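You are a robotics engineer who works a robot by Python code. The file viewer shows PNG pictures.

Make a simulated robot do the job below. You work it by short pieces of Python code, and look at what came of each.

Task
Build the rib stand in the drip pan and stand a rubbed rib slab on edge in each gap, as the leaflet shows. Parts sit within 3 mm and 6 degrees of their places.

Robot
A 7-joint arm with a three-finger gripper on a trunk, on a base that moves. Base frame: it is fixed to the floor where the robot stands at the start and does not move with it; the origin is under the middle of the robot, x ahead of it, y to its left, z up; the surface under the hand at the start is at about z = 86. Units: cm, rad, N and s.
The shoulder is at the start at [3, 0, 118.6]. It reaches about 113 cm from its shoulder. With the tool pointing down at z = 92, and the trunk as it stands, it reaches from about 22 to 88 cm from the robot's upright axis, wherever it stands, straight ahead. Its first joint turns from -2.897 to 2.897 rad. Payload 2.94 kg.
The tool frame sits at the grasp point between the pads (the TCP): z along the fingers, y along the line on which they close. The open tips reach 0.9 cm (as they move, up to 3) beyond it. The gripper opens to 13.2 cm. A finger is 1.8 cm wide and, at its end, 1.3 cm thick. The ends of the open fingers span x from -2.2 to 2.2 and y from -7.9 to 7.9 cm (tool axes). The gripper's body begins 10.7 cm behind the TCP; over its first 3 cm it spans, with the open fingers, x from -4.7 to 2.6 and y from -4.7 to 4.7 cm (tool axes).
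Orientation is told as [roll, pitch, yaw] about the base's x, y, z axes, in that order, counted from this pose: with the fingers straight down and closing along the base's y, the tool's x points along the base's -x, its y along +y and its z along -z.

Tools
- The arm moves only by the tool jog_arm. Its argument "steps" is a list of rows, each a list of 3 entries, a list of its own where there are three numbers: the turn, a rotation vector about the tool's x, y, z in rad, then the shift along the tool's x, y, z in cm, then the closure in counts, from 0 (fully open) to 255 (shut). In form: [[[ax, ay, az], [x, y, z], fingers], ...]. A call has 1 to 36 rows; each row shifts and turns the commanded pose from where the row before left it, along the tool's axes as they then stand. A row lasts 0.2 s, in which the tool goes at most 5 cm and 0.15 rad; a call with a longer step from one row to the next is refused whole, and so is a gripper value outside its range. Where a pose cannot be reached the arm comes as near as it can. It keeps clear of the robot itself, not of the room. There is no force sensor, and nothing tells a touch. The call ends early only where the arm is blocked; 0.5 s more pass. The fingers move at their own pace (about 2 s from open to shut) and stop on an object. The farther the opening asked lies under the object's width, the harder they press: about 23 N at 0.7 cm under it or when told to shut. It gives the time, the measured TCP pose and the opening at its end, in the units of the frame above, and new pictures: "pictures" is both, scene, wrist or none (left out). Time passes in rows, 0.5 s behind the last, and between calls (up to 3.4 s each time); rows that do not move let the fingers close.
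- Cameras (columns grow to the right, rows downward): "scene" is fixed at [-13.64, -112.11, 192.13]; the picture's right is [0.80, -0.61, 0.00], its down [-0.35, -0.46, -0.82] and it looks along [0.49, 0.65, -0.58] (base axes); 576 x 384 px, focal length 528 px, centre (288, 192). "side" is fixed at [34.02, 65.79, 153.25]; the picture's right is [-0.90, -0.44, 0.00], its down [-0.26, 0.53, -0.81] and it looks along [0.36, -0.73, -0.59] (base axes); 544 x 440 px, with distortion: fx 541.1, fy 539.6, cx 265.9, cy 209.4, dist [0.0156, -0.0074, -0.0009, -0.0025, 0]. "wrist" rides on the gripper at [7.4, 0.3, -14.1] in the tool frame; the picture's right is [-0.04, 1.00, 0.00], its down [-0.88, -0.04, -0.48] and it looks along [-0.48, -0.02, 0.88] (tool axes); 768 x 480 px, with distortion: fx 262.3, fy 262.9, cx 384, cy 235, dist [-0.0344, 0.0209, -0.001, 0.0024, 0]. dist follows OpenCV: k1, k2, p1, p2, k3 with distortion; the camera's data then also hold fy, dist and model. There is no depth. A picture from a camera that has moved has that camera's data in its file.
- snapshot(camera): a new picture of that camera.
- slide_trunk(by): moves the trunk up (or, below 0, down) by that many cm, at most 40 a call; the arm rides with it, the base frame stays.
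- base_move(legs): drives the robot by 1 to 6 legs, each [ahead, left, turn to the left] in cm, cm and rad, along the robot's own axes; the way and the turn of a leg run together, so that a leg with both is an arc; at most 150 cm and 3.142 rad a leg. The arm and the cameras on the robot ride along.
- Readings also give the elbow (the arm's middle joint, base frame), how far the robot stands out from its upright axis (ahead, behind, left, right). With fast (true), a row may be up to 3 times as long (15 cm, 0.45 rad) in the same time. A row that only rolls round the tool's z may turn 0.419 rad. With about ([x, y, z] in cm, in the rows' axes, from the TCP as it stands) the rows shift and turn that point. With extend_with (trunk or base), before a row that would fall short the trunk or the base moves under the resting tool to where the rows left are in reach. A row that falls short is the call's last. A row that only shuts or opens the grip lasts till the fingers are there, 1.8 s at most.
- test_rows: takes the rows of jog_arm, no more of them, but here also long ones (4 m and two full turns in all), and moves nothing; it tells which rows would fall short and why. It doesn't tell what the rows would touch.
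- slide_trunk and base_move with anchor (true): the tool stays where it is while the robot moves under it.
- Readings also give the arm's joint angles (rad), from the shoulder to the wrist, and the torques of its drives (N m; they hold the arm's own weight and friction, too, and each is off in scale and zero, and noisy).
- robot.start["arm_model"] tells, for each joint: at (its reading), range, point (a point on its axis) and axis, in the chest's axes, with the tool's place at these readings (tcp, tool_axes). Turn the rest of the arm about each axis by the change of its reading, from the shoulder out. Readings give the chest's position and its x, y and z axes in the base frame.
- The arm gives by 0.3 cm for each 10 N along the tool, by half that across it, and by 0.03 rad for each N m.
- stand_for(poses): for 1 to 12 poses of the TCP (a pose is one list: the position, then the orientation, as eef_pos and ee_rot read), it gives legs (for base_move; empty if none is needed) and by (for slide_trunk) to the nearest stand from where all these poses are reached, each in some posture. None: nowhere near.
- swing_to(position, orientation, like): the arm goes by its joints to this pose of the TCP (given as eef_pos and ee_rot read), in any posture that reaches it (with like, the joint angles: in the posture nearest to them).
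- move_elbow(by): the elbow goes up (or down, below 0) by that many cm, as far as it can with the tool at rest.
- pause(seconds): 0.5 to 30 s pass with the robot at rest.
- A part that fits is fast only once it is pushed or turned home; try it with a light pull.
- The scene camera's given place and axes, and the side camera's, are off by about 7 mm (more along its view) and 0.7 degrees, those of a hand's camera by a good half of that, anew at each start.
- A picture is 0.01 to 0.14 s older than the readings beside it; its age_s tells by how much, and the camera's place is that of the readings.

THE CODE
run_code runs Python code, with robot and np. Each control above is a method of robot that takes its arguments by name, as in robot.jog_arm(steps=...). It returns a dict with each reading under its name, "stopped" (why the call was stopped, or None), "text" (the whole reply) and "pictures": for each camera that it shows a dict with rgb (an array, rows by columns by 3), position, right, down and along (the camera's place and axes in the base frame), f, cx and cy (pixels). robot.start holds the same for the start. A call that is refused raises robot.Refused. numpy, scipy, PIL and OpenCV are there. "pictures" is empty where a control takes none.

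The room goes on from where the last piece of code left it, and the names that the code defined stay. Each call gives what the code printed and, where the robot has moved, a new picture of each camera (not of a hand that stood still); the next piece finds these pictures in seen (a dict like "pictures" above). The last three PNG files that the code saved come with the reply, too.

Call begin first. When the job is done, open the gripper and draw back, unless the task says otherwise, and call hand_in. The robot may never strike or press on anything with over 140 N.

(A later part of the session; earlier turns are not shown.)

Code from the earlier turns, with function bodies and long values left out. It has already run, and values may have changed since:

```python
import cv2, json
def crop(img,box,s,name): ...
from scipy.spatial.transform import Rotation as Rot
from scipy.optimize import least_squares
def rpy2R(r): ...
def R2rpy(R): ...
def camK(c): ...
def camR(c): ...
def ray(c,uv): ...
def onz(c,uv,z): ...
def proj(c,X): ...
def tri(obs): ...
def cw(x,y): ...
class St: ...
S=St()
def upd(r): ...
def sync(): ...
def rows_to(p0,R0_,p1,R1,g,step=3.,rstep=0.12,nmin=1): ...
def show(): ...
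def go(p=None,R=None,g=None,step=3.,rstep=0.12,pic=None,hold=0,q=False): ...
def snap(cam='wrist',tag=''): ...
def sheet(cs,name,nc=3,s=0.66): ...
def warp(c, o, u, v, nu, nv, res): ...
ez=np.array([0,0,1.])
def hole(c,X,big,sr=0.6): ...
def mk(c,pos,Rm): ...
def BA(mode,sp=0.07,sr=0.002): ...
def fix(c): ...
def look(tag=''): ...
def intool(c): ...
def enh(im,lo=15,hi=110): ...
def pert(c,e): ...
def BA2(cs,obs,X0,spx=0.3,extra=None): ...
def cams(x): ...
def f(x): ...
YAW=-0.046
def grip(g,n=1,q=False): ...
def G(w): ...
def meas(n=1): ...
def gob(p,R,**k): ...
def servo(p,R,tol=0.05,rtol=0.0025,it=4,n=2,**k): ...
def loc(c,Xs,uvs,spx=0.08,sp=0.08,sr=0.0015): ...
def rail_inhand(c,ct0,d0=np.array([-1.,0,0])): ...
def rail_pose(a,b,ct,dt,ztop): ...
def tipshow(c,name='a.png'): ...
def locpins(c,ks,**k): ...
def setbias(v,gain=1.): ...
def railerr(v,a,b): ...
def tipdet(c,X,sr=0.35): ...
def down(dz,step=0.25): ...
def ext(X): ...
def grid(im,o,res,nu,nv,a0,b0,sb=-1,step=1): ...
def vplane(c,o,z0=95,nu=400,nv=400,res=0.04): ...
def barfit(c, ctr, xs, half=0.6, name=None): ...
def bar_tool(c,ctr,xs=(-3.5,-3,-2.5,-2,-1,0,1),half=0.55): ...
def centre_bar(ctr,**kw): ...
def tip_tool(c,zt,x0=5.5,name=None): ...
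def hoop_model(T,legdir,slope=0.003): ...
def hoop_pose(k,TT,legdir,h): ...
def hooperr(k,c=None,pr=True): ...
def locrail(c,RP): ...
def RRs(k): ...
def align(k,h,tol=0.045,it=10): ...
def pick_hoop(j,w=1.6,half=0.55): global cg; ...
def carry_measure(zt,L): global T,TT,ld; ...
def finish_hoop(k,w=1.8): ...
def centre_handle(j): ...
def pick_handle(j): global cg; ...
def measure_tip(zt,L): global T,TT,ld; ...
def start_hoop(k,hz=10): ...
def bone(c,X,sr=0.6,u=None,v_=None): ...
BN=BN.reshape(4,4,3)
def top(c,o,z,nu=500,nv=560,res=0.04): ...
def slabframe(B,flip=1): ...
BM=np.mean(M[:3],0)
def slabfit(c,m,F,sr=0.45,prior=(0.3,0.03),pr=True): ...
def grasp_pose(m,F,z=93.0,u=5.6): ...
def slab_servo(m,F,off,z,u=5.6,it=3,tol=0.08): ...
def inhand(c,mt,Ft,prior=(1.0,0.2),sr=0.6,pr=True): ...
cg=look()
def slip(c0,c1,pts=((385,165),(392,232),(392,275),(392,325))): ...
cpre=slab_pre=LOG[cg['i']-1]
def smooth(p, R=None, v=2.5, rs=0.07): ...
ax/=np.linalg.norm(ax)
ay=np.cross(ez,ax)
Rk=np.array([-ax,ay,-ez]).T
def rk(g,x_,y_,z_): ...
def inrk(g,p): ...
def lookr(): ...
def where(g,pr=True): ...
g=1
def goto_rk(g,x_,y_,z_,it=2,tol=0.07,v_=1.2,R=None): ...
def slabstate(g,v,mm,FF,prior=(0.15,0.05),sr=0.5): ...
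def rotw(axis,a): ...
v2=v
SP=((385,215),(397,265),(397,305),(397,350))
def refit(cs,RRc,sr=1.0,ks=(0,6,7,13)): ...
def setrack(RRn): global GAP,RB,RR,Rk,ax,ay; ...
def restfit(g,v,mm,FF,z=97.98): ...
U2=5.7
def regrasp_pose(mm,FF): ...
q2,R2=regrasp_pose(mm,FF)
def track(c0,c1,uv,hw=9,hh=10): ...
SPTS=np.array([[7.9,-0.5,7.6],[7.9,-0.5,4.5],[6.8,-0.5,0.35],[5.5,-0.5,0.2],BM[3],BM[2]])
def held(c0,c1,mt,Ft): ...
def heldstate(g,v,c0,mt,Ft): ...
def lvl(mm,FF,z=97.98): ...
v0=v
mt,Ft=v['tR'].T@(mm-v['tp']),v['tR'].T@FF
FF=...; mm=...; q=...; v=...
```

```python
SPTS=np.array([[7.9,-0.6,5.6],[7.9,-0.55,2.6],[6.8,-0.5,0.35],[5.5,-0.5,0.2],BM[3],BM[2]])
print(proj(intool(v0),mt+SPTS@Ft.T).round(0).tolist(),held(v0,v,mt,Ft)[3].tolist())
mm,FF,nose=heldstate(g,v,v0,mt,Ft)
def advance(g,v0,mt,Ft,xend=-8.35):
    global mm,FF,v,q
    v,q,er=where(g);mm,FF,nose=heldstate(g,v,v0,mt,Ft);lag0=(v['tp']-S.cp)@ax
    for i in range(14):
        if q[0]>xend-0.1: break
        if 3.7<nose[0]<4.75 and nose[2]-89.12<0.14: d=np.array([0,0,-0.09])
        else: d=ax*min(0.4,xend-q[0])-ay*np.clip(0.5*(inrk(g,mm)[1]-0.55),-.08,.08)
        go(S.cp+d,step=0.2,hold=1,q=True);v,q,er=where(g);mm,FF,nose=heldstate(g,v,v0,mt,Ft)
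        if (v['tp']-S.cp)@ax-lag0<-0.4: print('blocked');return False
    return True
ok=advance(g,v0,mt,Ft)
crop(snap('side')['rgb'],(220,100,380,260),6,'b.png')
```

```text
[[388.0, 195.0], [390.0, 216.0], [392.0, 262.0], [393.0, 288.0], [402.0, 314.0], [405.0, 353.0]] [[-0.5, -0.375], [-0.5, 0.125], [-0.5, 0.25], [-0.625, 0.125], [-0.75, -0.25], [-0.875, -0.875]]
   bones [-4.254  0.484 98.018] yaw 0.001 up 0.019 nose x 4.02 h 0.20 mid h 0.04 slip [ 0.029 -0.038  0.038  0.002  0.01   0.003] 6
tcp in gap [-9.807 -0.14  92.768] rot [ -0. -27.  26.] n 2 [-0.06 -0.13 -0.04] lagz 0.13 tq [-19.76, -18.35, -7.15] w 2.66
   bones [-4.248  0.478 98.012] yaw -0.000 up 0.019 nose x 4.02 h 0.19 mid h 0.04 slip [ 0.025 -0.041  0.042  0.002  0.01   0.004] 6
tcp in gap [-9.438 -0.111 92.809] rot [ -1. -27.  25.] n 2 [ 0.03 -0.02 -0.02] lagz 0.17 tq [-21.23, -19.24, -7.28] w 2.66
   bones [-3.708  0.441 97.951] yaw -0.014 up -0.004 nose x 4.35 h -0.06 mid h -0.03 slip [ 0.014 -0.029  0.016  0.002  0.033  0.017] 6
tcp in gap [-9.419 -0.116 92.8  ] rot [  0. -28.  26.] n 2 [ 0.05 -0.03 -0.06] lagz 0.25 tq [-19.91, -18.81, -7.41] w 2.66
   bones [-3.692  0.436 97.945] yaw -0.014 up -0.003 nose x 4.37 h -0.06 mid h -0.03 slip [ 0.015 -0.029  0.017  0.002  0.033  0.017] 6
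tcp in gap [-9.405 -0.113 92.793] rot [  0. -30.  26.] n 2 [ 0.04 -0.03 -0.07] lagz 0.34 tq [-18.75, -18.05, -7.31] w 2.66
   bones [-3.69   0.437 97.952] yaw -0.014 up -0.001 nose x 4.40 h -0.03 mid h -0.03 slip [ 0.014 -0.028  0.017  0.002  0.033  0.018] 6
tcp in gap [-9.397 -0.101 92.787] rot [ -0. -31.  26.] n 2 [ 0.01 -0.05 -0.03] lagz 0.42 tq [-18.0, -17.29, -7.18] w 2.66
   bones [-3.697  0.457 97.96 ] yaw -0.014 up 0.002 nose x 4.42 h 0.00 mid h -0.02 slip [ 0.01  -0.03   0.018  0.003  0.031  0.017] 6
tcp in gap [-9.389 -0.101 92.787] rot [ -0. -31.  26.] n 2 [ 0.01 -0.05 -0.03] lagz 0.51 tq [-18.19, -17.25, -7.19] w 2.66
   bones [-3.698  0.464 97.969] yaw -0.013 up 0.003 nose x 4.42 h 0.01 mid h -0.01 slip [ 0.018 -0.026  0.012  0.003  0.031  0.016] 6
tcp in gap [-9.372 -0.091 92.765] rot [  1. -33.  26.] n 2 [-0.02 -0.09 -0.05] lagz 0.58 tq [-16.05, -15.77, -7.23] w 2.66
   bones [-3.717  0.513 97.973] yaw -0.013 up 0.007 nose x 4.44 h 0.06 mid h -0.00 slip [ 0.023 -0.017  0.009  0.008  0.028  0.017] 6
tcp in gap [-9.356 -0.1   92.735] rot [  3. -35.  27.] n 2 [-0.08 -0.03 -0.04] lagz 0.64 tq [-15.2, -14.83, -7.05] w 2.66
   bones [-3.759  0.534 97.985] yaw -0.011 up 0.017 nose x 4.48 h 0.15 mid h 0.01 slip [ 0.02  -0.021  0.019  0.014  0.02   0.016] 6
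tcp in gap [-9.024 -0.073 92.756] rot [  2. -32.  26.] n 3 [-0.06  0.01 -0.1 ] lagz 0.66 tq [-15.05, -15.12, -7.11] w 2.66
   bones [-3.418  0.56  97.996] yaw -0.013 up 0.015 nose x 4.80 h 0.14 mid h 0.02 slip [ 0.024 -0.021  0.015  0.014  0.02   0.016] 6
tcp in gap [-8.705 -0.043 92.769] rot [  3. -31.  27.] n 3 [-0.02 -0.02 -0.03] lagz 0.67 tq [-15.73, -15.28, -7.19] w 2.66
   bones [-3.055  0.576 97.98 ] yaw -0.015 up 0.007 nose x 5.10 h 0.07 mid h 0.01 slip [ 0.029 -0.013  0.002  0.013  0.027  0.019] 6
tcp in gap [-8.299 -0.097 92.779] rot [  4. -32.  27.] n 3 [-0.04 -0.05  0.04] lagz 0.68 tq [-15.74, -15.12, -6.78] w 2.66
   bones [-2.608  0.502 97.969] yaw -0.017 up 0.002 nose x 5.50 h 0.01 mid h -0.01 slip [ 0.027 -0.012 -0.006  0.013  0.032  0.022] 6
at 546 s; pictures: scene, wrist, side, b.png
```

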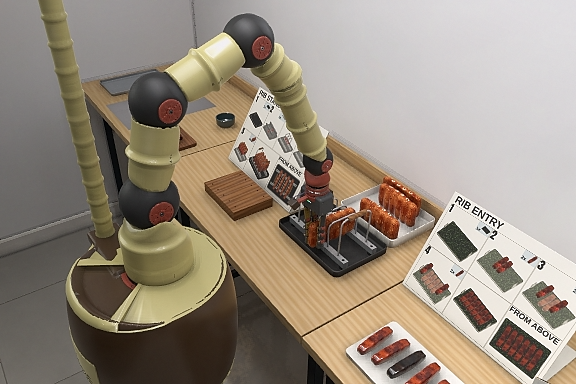

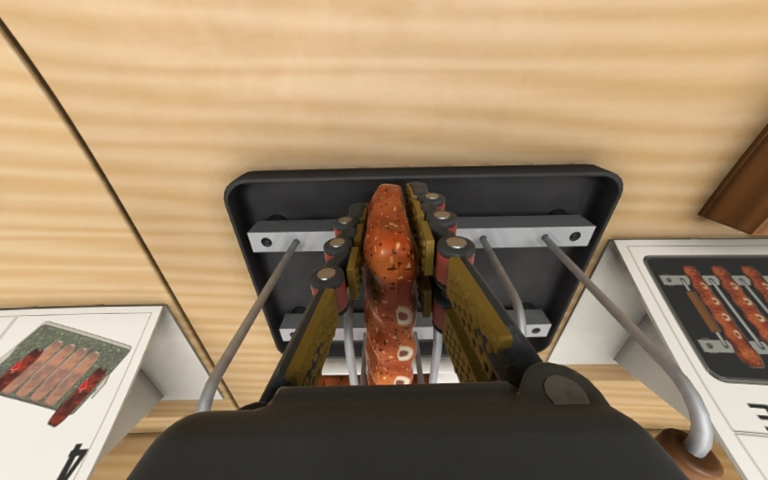

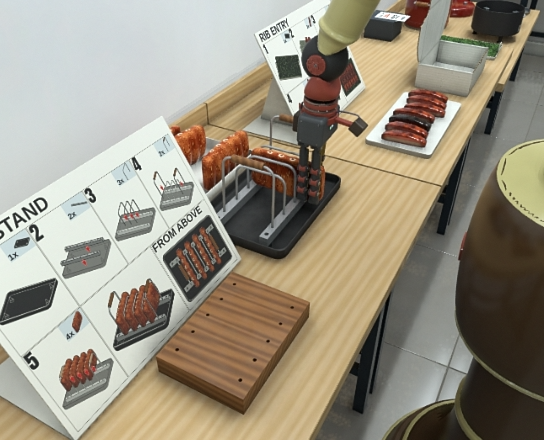

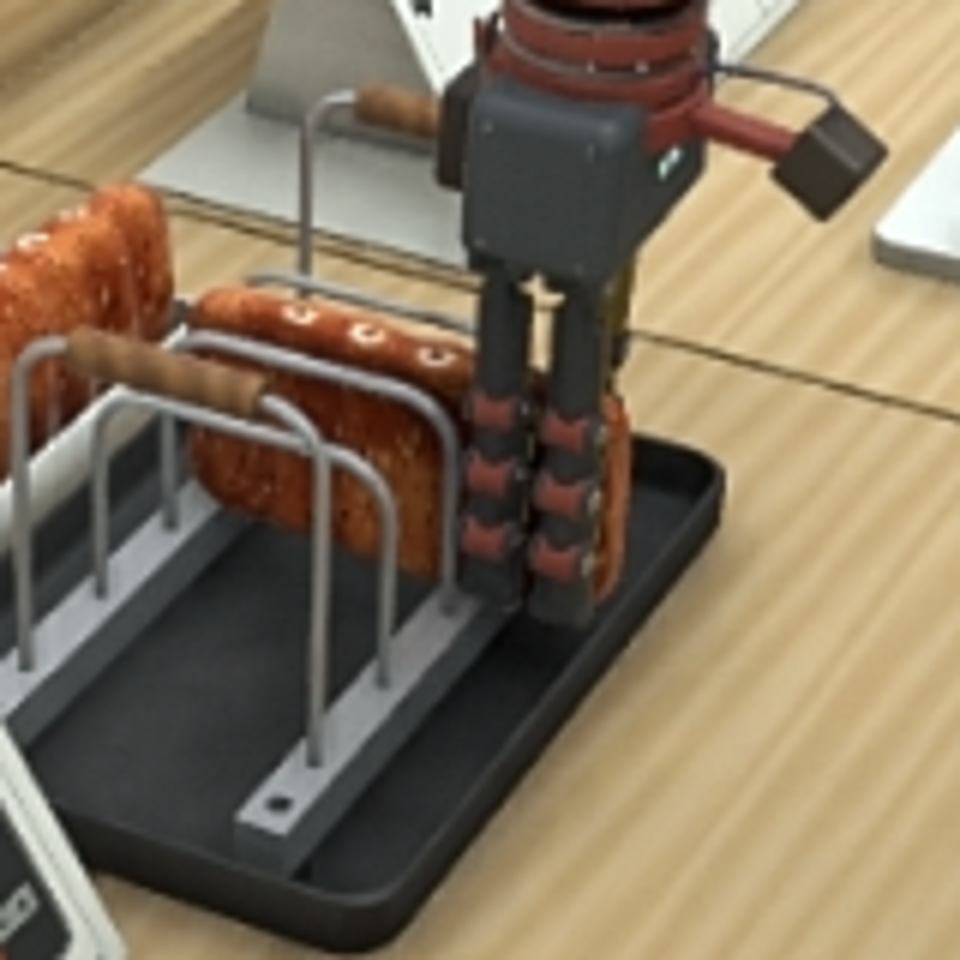

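```python
go(S.cp+[0,0,0.55]-ax*0.05,step=0.2,hold=1,q=True);v,q,er=where(g);mm,FF,nose=heldstate(g,v,v0,mt,Ft)
grip(G(3.3),3);v,q,er=where(g);mm,FF,nose=heldstate(g,v,v0,mt,Ft)
go(S.cp-ax*0.4,step=0.3,q=True);go(S.cp+[0,0,9],step=1.2,hold=1,q=True)
v,q,er=where(g);mm,FF=restfit(g,v,mm,FF);SL={1:(mm,FF)};setbias(v)
S.g=G(9)
smooth([62,-15,110],Rk)
LV=[]
for p in([71.5,7,101],[70.5,9,102]):
    smooth([62,6,110],[0,-0.5,YAW]) if not LV else None
    smooth(p,[0,-0.5,YAW]);LV.append(look())
crop(LV[0]['rgb'],(234,20,534,270),5,'a.png')
```

```text
tcp in gap [-8.244 -0.143 92.786] rot [  3. -29.  28.] n 3 [-0.02 -0.05  0.  ] lagz 0.14 tq [-20.47, -17.52, -5.96] w 2.66
   bones [-2.529  0.472 97.953] yaw -0.016 up -0.002 nose x 5.55 h -0.03 mid h -0.02 slip [ 0.019 -0.005 -0.001  0.012  0.033  0.022] 6
t 547.8 pos [ 66.31 -21.29  92.64] rpy [0.002, -0.026, -0.013] w 3.29 | err [-0.055  0.046 -0.005] [0.003 0.003 0.002]
tcp in gap [-8.409 -0.246 92.641] rot [  1. -28.  28.] n 3 [-0.   -0.07  0.02] lagz -0.00 tq [-21.94, -19.53, -7.12] w 3.29
   bones [-2.538  0.355 97.941] yaw -0.018 up -0.003 nose x 5.52 h -0.06 mid h -0.04 slip [-0.133  0.051 -0.133  0.001  0.034  0.023] 6
tcp in gap [ -8.678  -0.035 101.727] rot [ -0. -28.  28.] n 3 [ 0.05 -0.06 -0.02] lagz 0.08 tq [-19.27, -20.21, -9.19] w 3.29
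   slab bones [-2.514  0.377 97.981] yaw -0.011 noseup 0.000
at 559 s; pictures: scene, wrist, side, a.png
```

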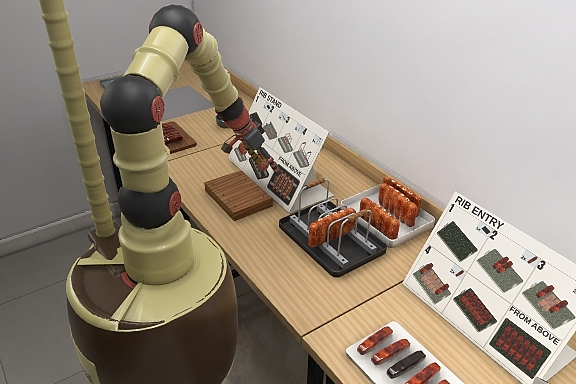

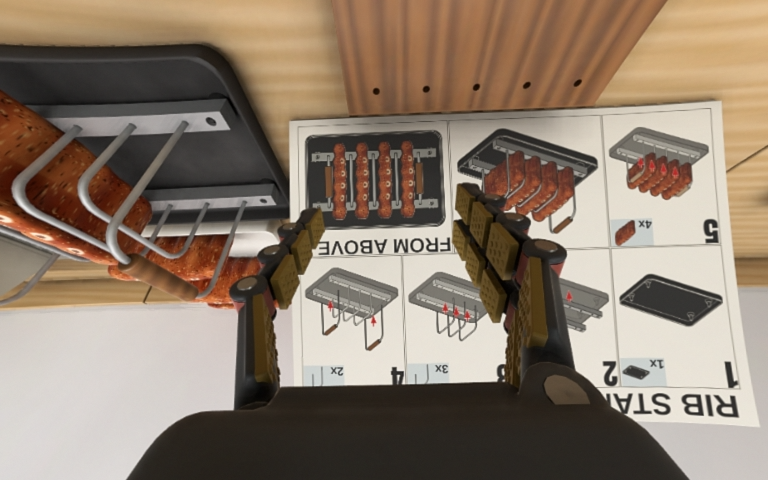

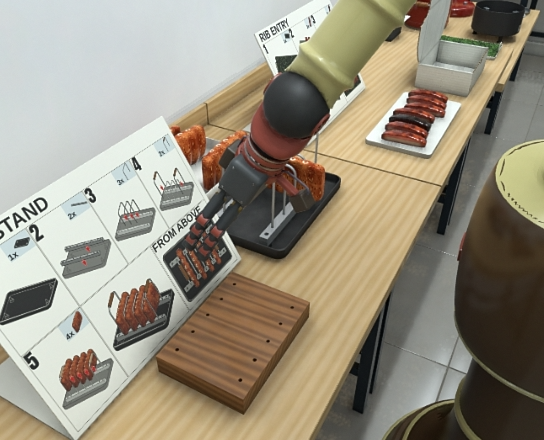

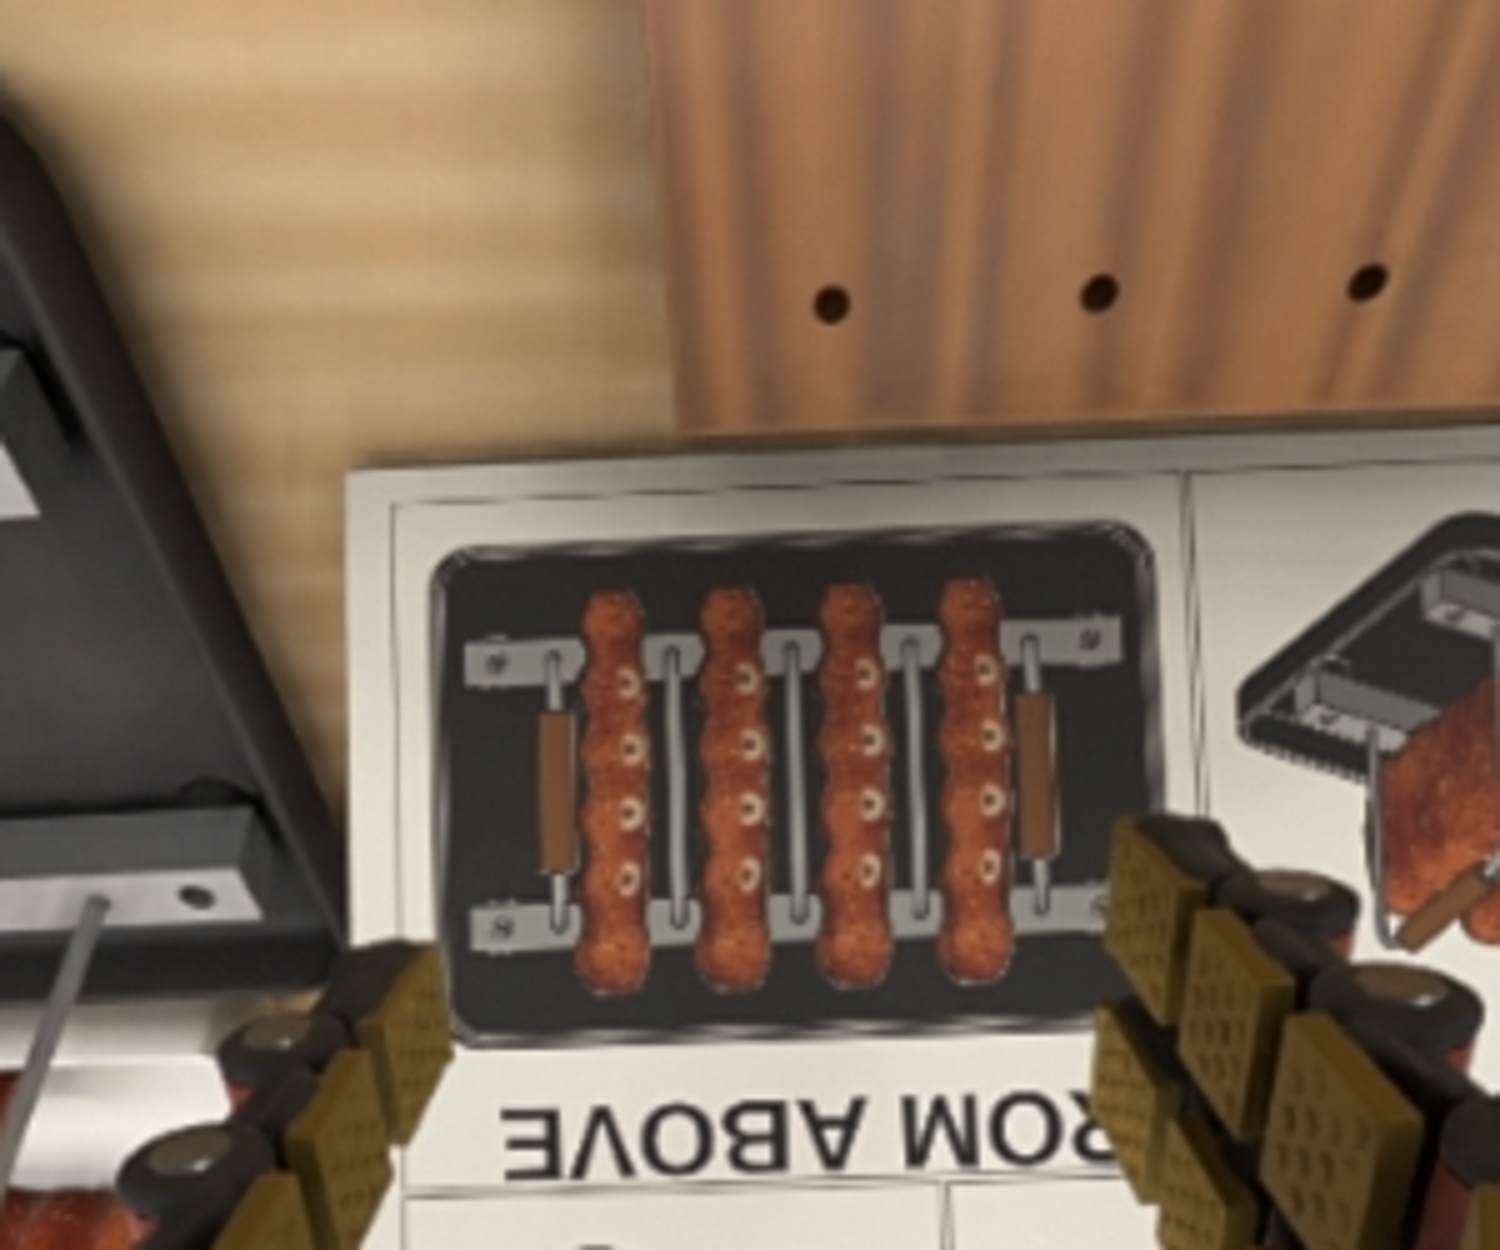

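```python
TX,TY,TYAW=-0.28,0.57,-0.015
WP=3.0;PT=np.array([-2.2,WP/2+0.62,2.8])
def Rpush(): return rotw(ay,-0.2)@Rk
def tipto(g,x_,y_,z_,it=2,v_=0.8,tol=0.06):
    R=Rpush();q_=inrk(g,rk(g,x_,y_,z_)-R@PT);v,q,er=goto_rk(g,*q_,it=it,v_=v_,R=R,tol=tol);t=inrk(g,v['tp']+v['tR']@PT);print('   tip',t);return v,t
def survey(g,mm,FF,z=103.5):
    smooth(rk(g,-9.5,0.3,z),Rk,v=1.5);v,q,er=where(g);setbias(v)
    mm,FF=restfit(g,v,mm,FF);return restfit(g,v,mm,FF)
def endpt(g,mm,FF): return inrk(g,mm+FF@[7.95,-0.6,0])
smooth([63,6,108],[0,-0.5,YAW]);S.g=G(WP);smooth(rk(g,-12,0,108),Rk)
mm,FF=survey(g,*SL[1]);E=endpt(g,mm,FF);print(E)
tipto(g,E[0]-1.0,E[1],100.5,it=0,v_=1.5);tipto(g,E[0]-0.9,E[1],91.2,it=1,v_=1.2);v,t=tipto(g,E[0]-0.5,E[1],91.2,it=2,v_=0.3)
crop(v['rgb'],(300,130,520,390),4,'a.png');crop(snap('side')['rgb'],(220,100,380,260),6,'b.png')
```

```text
tcp in gap [ -9.444   0.386 103.275] rot [1. 1. 1.] n 3 [-0.01 -0.01  0.05] lagz -0.14 tq [-20.18, -19.51, -8.67] w 3.03
   slab bones [-2.516  0.375 97.977] yaw -0.023 noseup -0.000
   slab bones [-2.514  0.375 97.975] yaw -0.023 noseup -0.000
[-10.476  -0.039  97.978]
tcp in gap [-14.38   -2.246 102.875] rot [  -6. -205.   -3.] n 2 [ 0.03 -0.03 -0.  ] lagz -0.08 tq [-13.91, -18.02, -8.48] w 3.03
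   tip [-11.65   -0.128 100.586]
tcp in gap [-14.231  -2.328  93.658] rot [  -7. -201.   -2.] n 2 [-0.06 -0.01 -0.05] lagz 0.01 tq [-17.54, -17.63, -5.99] w 3.03
tcp in gap [-14.081  -2.213  93.494] rot [  -6. -202.   -2.] n 2 [-0.08 -0.03 -0.01] lagz -0.04 tq [-17.35, -17.66, -5.7] w 3.03
   tip [-11.359  -0.093  91.199]
tcp in gap [-13.667  -2.172  93.513] rot [  -7. -202.   -2.] n 2 [-0.06 -0.1  -0.07] lagz -0.02 tq [-17.36, -17.82, -6.14] w 3.03
   tip [-10.945  -0.054  91.215]
at 571 s; pictures: scene, wrist, side, a.png, b.png
```

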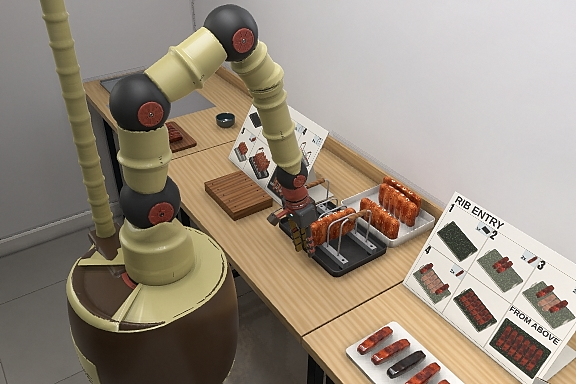

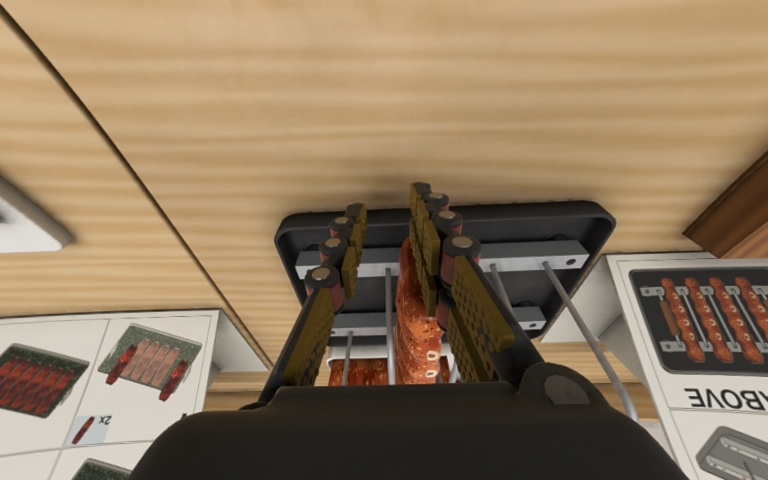

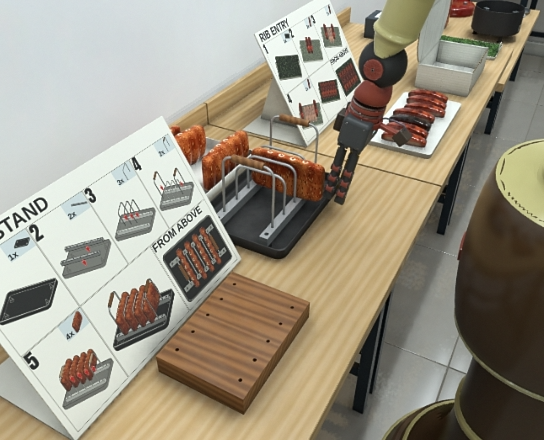

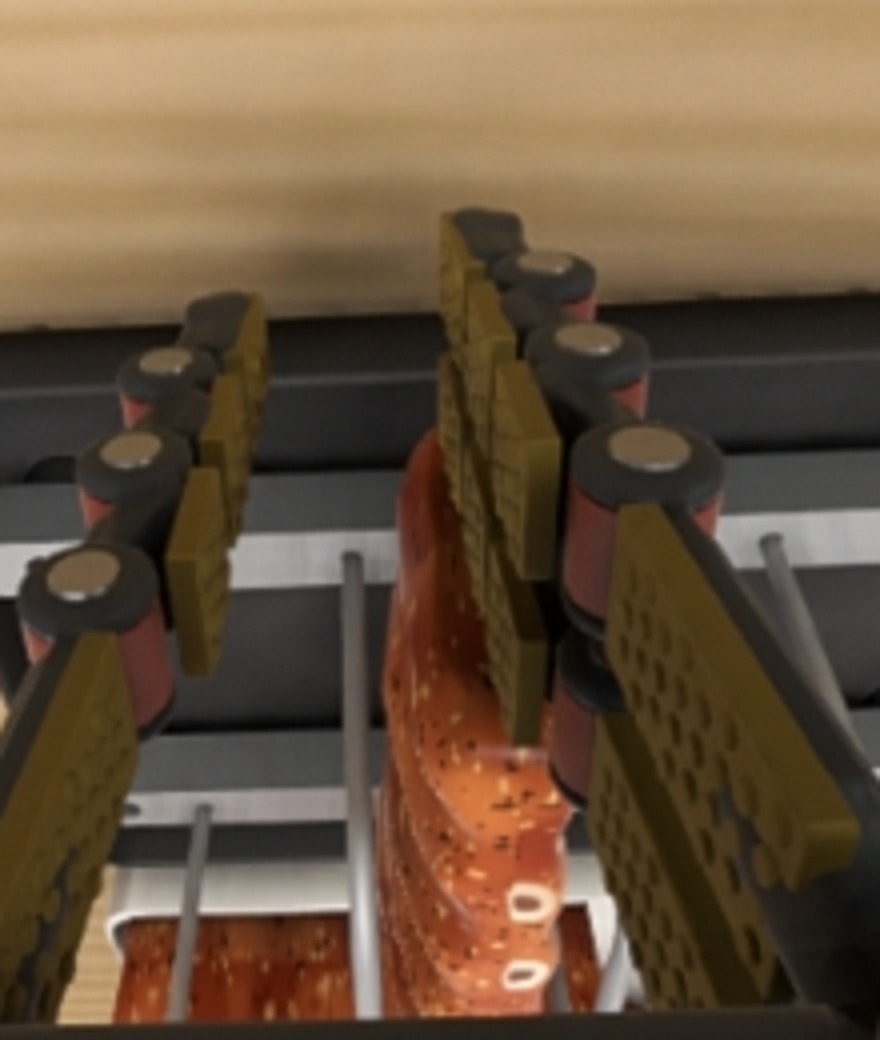

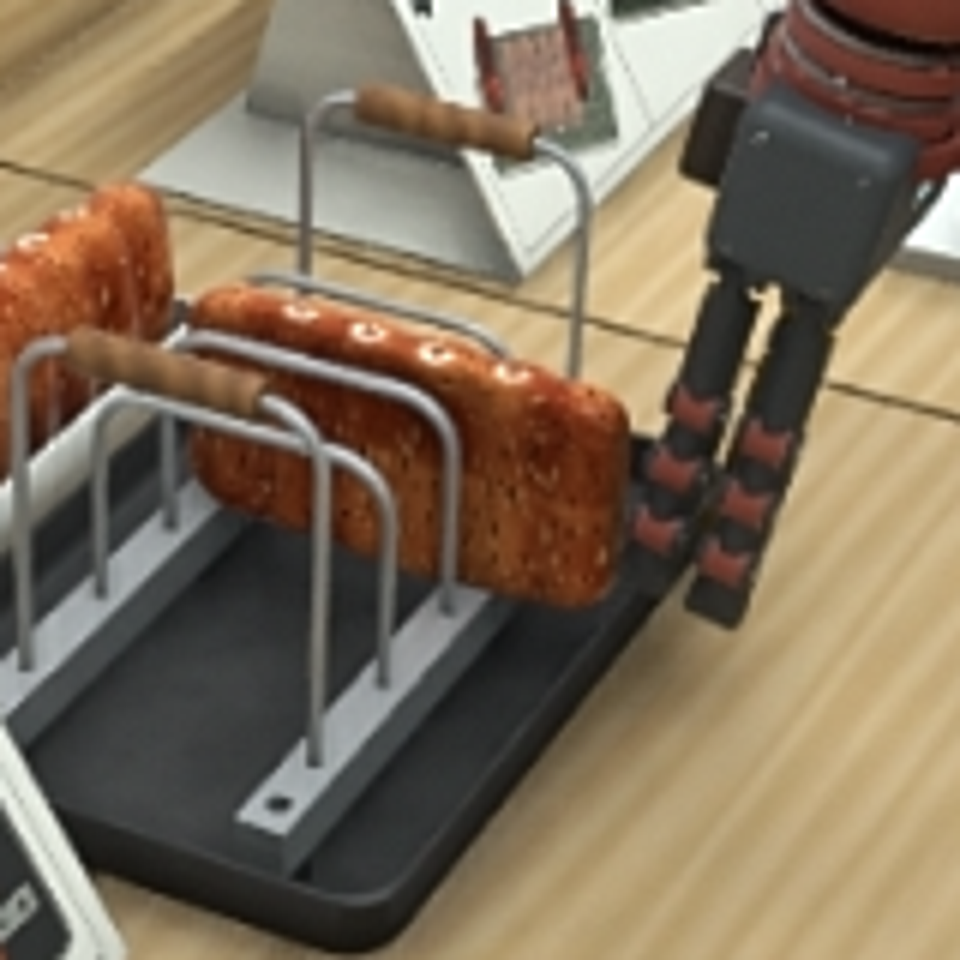

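```python
def pushto(g,t,x1,y1,z_=91.2):
    # small steps, fed back from the measured tip
    for i in range(12):
        d=np.array([x1,y1])-t[:2]
        if d[0]<0.05: break
        s=min(1,0.6/d[0]);st=ax*d[0]*s*(0.85 if s==1 else 1)+ay*np.clip(d[1]*s,-0.15,0.15)+ez*0.5*(z_-t[2])
        go(S.cp+st,step=0.2,hold=1,q=True);v,q,er=where(g,False);t=inrk(g,v['tp']+v['tR']@PT);print('   tip',t,'lagx %.2f'%((v['tp']-S.cp)@ax),v['n'],v['e'][:2],S.r['joint torques'][1:4])
        if v['n']==0 or v['e'][0]<-0.25: print('pan?');break
    return t
def retreat():
    go(S.cp-ax*1.2,step=0.4,q=True);go(S.cp+[0,0,10],step=2,q=True)
t=pushto(g,t,E[0]-0.0,E[1]);t=pushto(g,t,E[0]+1.7,E[1]+0.22)
retreat();mm,FF=survey(g,mm+ax*1.7,FF);E=endpt(g,mm,FF);print(E,'end - tip',E[:2]-t[:2])
```

```text
tip [-10.594  -0.059  91.249] lagx 0.01 2 [-0.025 -0.095] [-17.35, -18.48, -6.52]
   tip [-10.506   0.039  91.229] lagx -0.00 2 [-0.042 -0.021] [-17.61, -18.5, -6.55]
   tip [-9.854  0.091 91.224] lagx 0.06 3 [-0.051 -0.029] [-18.16, -18.37, -6.61]
   tip [-9.239  0.084 91.214] lagx 0.07 3 [-0.038 -0.027] [-18.32, -18.89, -6.83]
   tip [-8.887  0.127 91.135] lagx 0.02 3 [-0.073 -0.083] [-19.22, -19.12, -6.79]
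   tip [-8.766  0.19  91.205] lagx 0.06 3 [-0.037  0.051] [-19.34, -18.8, -6.57]
tcp in gap [ -9.606   0.288 103.554] rot [-5. -3. -2.] n 3 [ 0.01  0.06 -0.02] lagz 0.02 tq [-19.87, -19.24, -8.77] w 3.03
   slab bones [-0.659  0.381 97.975] yaw -0.019 noseup -0.001
   slab bones [-0.659  0.379 97.974] yaw -0.018 noseup -0.001
[-8.619 -0.074 97.982] end - tip [ 0.148 -0.265]
at 581 s; pictures: scene, wrist, side
```

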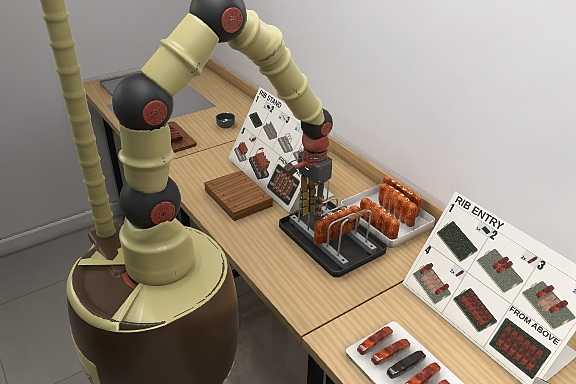

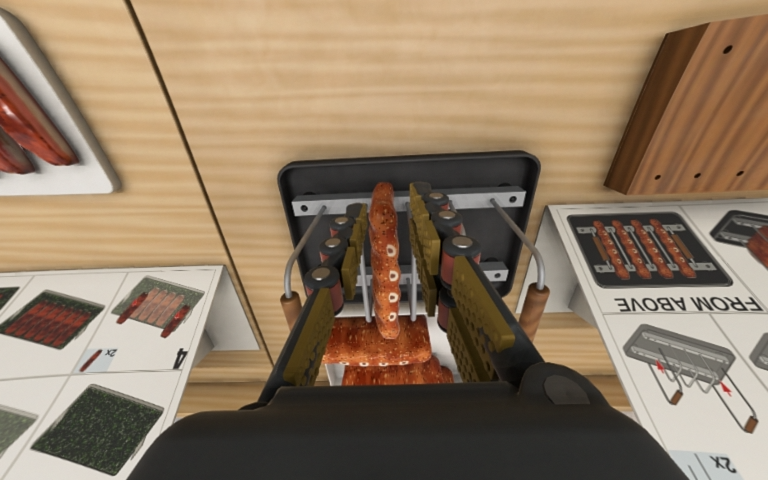

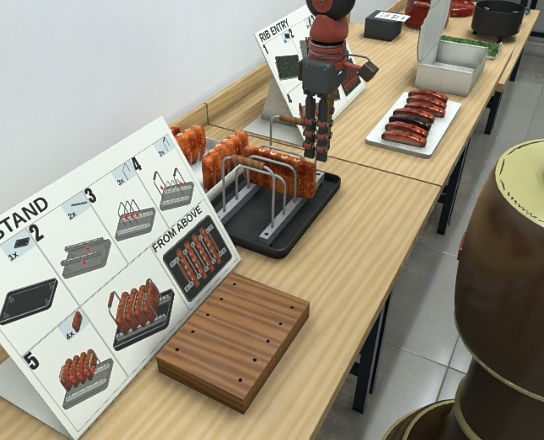

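```python
def nudge(g,mm,FF,dy,w=5.0,x_=-7.2):
    # dy>0: single finger from the right side
    yf=inrk(g,mm+FF@[6.8,-1.91,0])[1];y0=yf+w/2
    grip(G(w),1,q=True)
    goto_rk(g,x_,y0-0.55,103,0,v_=1.5);goto_rk(g,x_,y0-0.55,101.2,1);v,q,er=goto_rk(g,x_,y0-0.5,92.9,1,v_=1.2)
    m0,F0=restfit(g,v,mm,FF);v0=v;e0=inrk(g,m0+F0@[4,0,0])[1]
    for i in range(9):
        go(S.cp+ay*(0.25 if q[1]<y0-0.3 else 0.1),step=0.1,hold=1,q=True);v,q,er=where(g);m1,F1=restfit(g,v,m0,F0)
        moved=(inrk(g,m1+F1@[4,0,0])[1]-e0)*12.3/9.5;print('   moved %.2f'%moved)
        if moved>dy-0.05 or q[1]>y0+dy+0.25: break
    go(S.cp-ay*0.7,step=0.3,hold=1,q=True);go(S.cp+[0,0,10],step=1.5,q=True)
    return survey(g,m1,F1)
mm,FF=nudge(g,mm,FF,0.3)
```

```text
tcp in gap [ -7.248   0.426 102.963] rot [ 8.  2. -1.] n 2 [ 0.02 -0.05  0.01] lagz -0.01 tq [-20.42, -20.12, -9.38] w 5.05
tcp in gap [ -7.135   0.456 101.049] rot [ 7.  3. -1.] n 2 [-0.09 -0.13 -0.02] lagz -0.13 tq [-21.17, -20.45, -9.02] w 5.05
tcp in gap [ -7.157   0.548 101.241] rot [ 0. -4. -1.] n 2 [-0.09 -0.06 -0.07] lagz -0.05 tq [-20.76, -19.98, -8.91] w 5.05
tcp in gap [-7.102  0.719 92.932] rot [ 1. -2. -1.] n 2 [-0.01 -0.06 -0.04] lagz -0.06 tq [-23.6, -19.83, -6.94] w 5.05
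tcp in gap [-7.12   0.65  92.893] rot [ 1. -3. -1.] n 2 [-0.08 -0.08 -0.04] lagz -0.07 tq [-23.08, -19.59, -7.29] w 5.05
   slab bones [-0.691  0.361 97.98 ] yaw -0.018 noseup 0.000
tcp in gap [-7.214  0.816 92.961] rot [ 1. -3. -1.] n 2 [-0.02 -0.12 -0.08] lagz -0.00 tq [-23.12, -19.68, -7.05] w 5.05
   slab bones [-0.695  0.37  97.98 ] yaw -0.018 noseup 0.000
   moved 0.01
tcp in gap [-7.203  0.971 93.003] rot [ 0. -3. -1.] n 2 [ 0.02 -0.08 -0.03] lagz 0.04 tq [-23.45, -19.93, -7.13] w 5.05
   slab bones [-0.689  0.372 97.98 ] yaw -0.018 noseup -0.000
   moved 0.01
tcp in gap [-7.168  0.975 93.051] rot [ 1. -3. -1.] n 2 [ 0.02 -0.1  -0.04] lagz 0.09 tq [-23.2, -19.82, -7.41] w 5.05
   slab bones [-0.692  0.359 97.98 ] yaw -0.018 noseup 0.000
   moved -0.00
tcp in gap [-7.134  1.132 93.005] rot [-0. -3. -1.] n 2 [ 0.01 -0.04  0.01] lagz 0.04 tq [-23.63, -19.51, -7.03] w 5.05
   slab bones [-0.679  0.424 97.98 ] yaw -0.019 noseup -0.000
   moved 0.09
tcp in gap [-7.047  1.194 93.047] rot [ 1. -3. -1.] n 2 [ 0.03 -0.04  0.03] lagz 0.08 tq [-22.75, -19.94, -7.55] w 5.05
   slab bones [-0.655  0.452 97.98 ] yaw -0.019 noseup -0.000
   moved 0.12
tcp in gap [-7.15   1.336 93.007] rot [-1. -2. -2.] n 2 [-0.02 -0.07 -0.02] lagz 0.04 tq [-23.6, -19.3, -6.9] w 5.05
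   slab bones [-0.6    0.531 97.962] yaw -0.037 noseup -0.002
   moved 0.32
tcp in gap [ -9.512   0.192 103.588] rot [ 0. -6. -1.] n 2 [-0.01 -0.1   0.01] lagz 0.02 tq [-19.04, -19.72, -9.11] w 5.05
   slab bones [-0.62   0.54  97.974] yaw -0.034 noseup -0.001
   slab bones [-0.622  0.538 97.974] yaw -0.034 noseup -0.001
at 595 s; pictures: scene, wrist, side
```

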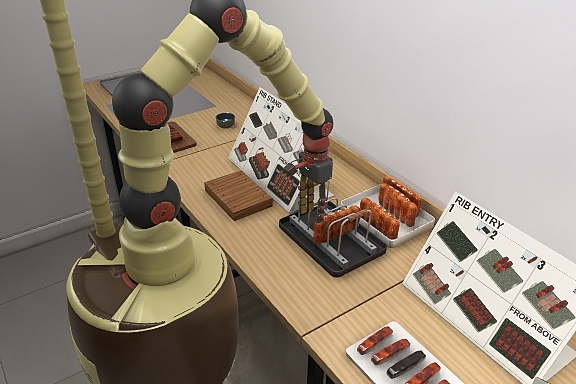

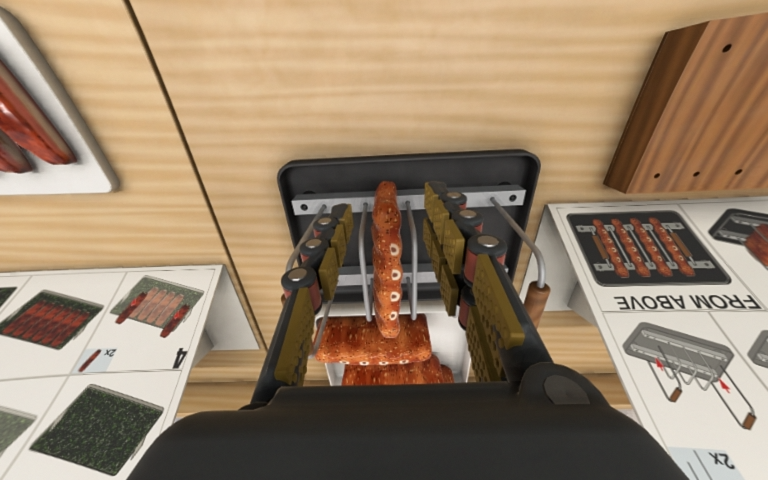

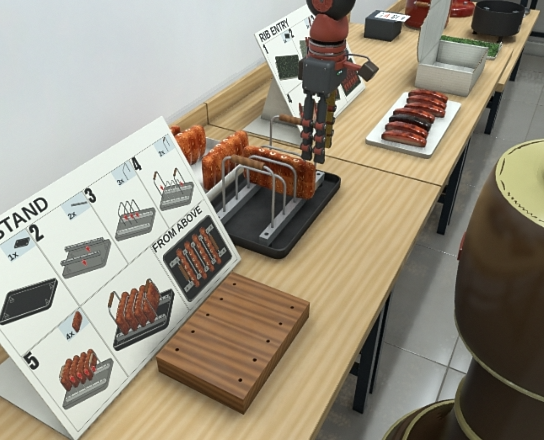

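```python
def push(g,mm,FF,dx,off=0.15):
    E=endpt(g,mm,FF);grip(G(WP),1,q=True)
    tipto(g,E[0]-1.1,E[1],100.5,it=0,v_=1.5);tipto(g,E[0]-1.0,E[1],91.2,it=1,v_=1.2);v,t=tipto(g,E[0]-0.6,E[1],91.2,it=1,v_=0.3)
    t=pushto(g,t,E[0]-off+dx,E[1]);retreat()
    mm,FF=survey(g,mm+ax*dx,FF);print('end - tip',endpt(g,mm,FF)[:2]-t[:2]);return mm,FF
mm,FF=push(g,mm,FF,TX-inrk(g,mm)[0]);SL[1]=(mm,FF)
S.g=G(3.6);Rm=rpy2R([0,0,YAW-np.pi/2])
smooth(rk(g,-9,0,109),Rk);smooth([88,-18,109],Rm);smooth([90.5,-21,104],Rm);c=look()
TRAY={}
for i in(0,2,3):
    m,F=slabframe(BN[i],-1 if i==3 else 1);TRAY[i]=slabfit(c,m,F,sr=0.8,prior=(0.03,0.003));print(TRAY[i][0]-m)
```

```text
tcp in gap [-12.502  -1.855 102.806] rot [ -14. -195.    6.] n 3 [ 0.02 -0.01 -0.08] lagz 0.02 tq [-15.46, -18.5, -8.78] w 3.05
   tip [ -9.81    0.262 100.473]
tcp in gap [-12.158  -1.921  93.549] rot [ -15. -192.    6.] n 3 [-0.04 -0.01 -0.02] lagz 0.07 tq [-17.81, -17.97, -6.51] w 3.05
tcp in gap [-12.204  -1.952  93.529] rot [  -7. -198.   -1.] n 3 [-0.02  0.01 -0.01] lagz 0.08 tq [-18.16, -18.05, -5.89] w 3.05
   tip [-9.494  0.168 91.219]
tcp in gap [-11.916  -1.912  93.462] rot [  -8. -197.    0.] n 3 [-0.05 -0.02  0.02] lagz 0.01 tq [-19.15, -18.47, -6.22] w 3.05
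   tip [-9.21   0.207 91.147]
   tip [-8.587  0.205 91.167] lagx 0.16 3 [-0.051 -0.07 ] [-18.52, -18.9, -7.05]
   tip [-8.474  0.273 91.221] lagx 0.10 3 [-0.008 -0.074] [-18.68, -18.9, -6.97]
   tip [-8.478  0.188 91.186] lagx 0.03 3 [0.013 0.041] [-19.29, -19.05, -7.07]
   tip [-8.362  0.267 91.18 ] lagx 0.08 3 [-0.037 -0.076] [-18.71, -18.94, -6.98]
tcp in gap [ -9.595   0.24  103.494] rot [1. 8. 0.] n 3 [ 0.01 -0.08 -0.02] lagz 0.05 tq [-19.45, -19.82, -8.95] w 3.05
   slab bones [-0.164  0.546 97.969] yaw -0.048 noseup -0.002
   slab bones [-0.166  0.545 97.97 ] yaw -0.048 noseup -0.002
end - tip [0.226 0.062]
slab [ 89.775 -24.711  95.137] u [0.07  0.998 0.   ] [0, 1, 2, 3] rms 0.04
[-0.016  0.005  0.   ]
slab [100.493 -22.514  95.138] u [ 0.09   0.996 -0.   ] [0, 1, 2, 3] rms 0.21
[0.018 0.008 0.005]
slab [103.704 -20.435  95.113] u [-0.057 -0.998  0.   ] [0, 1, 2, 3] rms 0.06
[0.009 0.012 0.005]
at 619 s; pictures: scene, wrist, side
```

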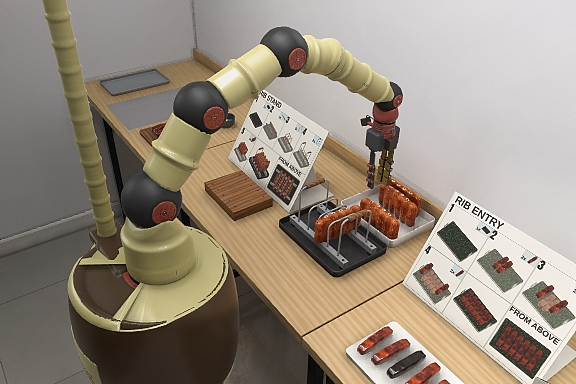

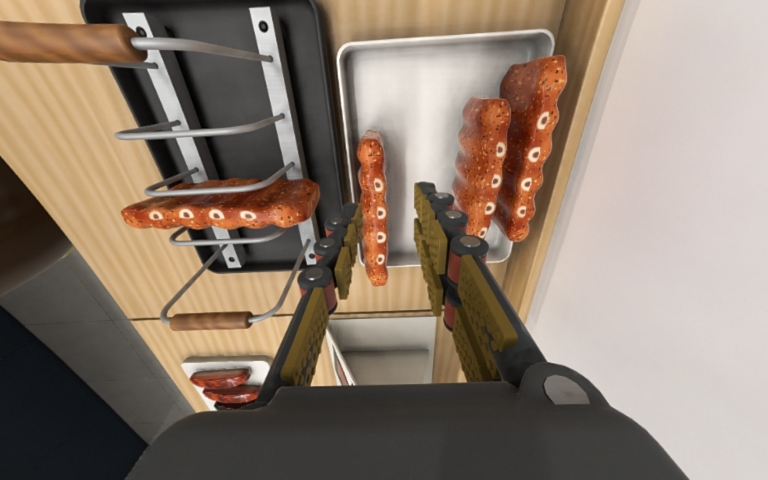

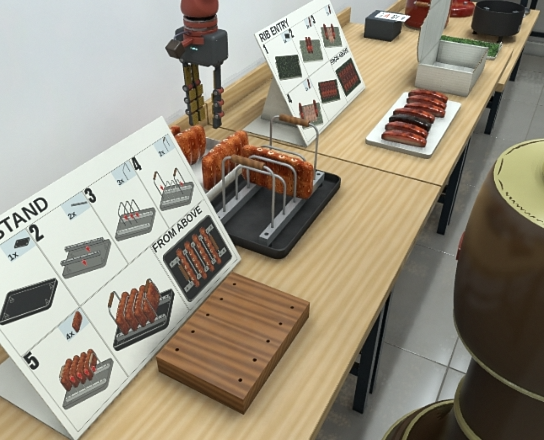

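```python
def pick_slab(m,F,U=2.8,w=3.4,zg=95.2):
    global cg,mt,Ft,cpre
    S.g=G(w);gp,Rg=grasp_pose(m,F,zg,U)
    smooth(gp+[0,0,7],Rg);c=look();setbias(c);gob(gp+[0,0,3.6],Rg,step=1.5,hold=1)
    c=slab_servo(m,F,[0,0,0],zg+3.6,u=U);c=slab_servo(m,F,[0,0,0],zg+1.7,u=U,it=2);c=slab_servo(m,F,[0,0,0],zg,u=U,it=3)
    c=look();mm,FF=slabfit(c,m,F,prior=(0.03,0.003));mt,Ft=c['tR'].T@(mm-c['tp']),c['tR'].T@FF;print(mt,Ft[:,0]);cpre=c
    grip(255,3);cg=look();slip(cpre,cg)
    for dz in(0.5,0.7): c=down(-dz,0.2);s=slip(cg,c)
    assert np.abs(s).max()<3 and 2.5<S.r['grip_width']<3.0
    return c
def carry_front(g):
    c=look();smooth([c['tp'][0],c['tp'][1],114],v=2);slip(cg,look())
    smooth([66,c['tp'][1],115]);smooth(rk(g,-22,0,114),Rk);smooth(rk(g,-22,0,103),Rk)
    v,q,er=where(g);setbias(v);slip(cg,v);return v
SPTS0=SPTS.copy()
c=pick_slab(*TRAY[0]);g=0;v=carry_front(g)
m1,F1,x_,d=held(cpre,v,mt,Ft);print(m1,F1[:,0],x_,d.tolist())
```

```text
err [0.031 0.38  0.028] [-0.898 -0.427 -2.647] slab moved [-0.063 -0.063  0.003]
err [-0.006 -0.025  0.001] [-0.47  -0.899 -1.926] slab moved [-0.094 -0.01   0.001]
err [-0.008 -0.024  1.901] [-0.47  -0.899 -1.903] slab moved [-0.092 -0.011  0.001]
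err [-0.107 -0.159 -0.189] [-0.291  0.172 -2.7  ] slab moved [-0.058  0.026  0.001]
err [ 0.045 -0.13   1.638] [-1.05  -1.385 -3.141] slab moved [-0.03   0.016 -0.01 ]
err [ 0.171  0.006 -0.069] [-0.335 -0.774 -2.773] slab moved [ 0.046  0.06  -0.02 ]
err [-0.049  0.103  0.204] [-1.137 -0.726 -3.082] slab moved [-0.009 -0.072 -0.003]
slab [ 89.812 -24.801  95.153] u [ 0.056  0.998 -0.002] [0, 1, 2, 3] rms 0.42
[-2.711  0.616  0.099] [ 1.    -0.016  0.001]
t 626.8 pos [ 89.24 -21.98  95.19] rpy [0.007, -0.005, -1.642] w 2.8 | err [-0.003  0.029  0.162] [-0.005 -0.002 -0.002]
slip px [(0.4, 1.0), (0.4, 0.6), (0.4, 0.2), (0.4, -0.2)]
z [ 89.38 -21.92  95.61] lag [0.13 0.09 0.08] [-2. -1. -2.] tq [0.18, -35.71, -26.6, -12.1, -0.2, 0.05, 0.02] w 2.8
slip px [(0.2, 1.0), (0.0, 0.8), (-0.4, 0.2), (-0.6, -0.4)]
z [ 89.43 -22.    96.26] lag [0.19 0.01 0.03] [-2. -1. -3.] tq [0.52, -35.93, -26.74, -12.26, -0.15, -0.05, -0.01] w 2.8
slip px [(0.2, 1.0), (0.0, 0.8), (-0.4, 0.2), (-0.6, -0.6)]
slip px [(0.2, 1.2), (-0.2, 1.0), (-0.4, 0.2), (-0.6, -0.6)]
tcp in gap [-22.184  -0.13  102.879] rot [-1. -5. -0.] n 1 [-0.03  0.01 -0.02] lagz 0.14 tq [-13.59, -18.44, -8.49] w 2.8
slip px [(0.4, 1.4), (-0.2, 1.4), (-0.6, 0.2), (-0.8, -0.8)]
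[-2.162  0.516 -0.577] [ 0.98   0.01  -0.199] [ 0.781 -0.133 -1.299  0.08   0.202  0.019] [[-2.75, -12.0], [0.875, 2.375], [0.75, 2.25], [0.375, 1.875], [-0.375, 1.25]]
at 646 s; pictures: scene, wrist, side
```

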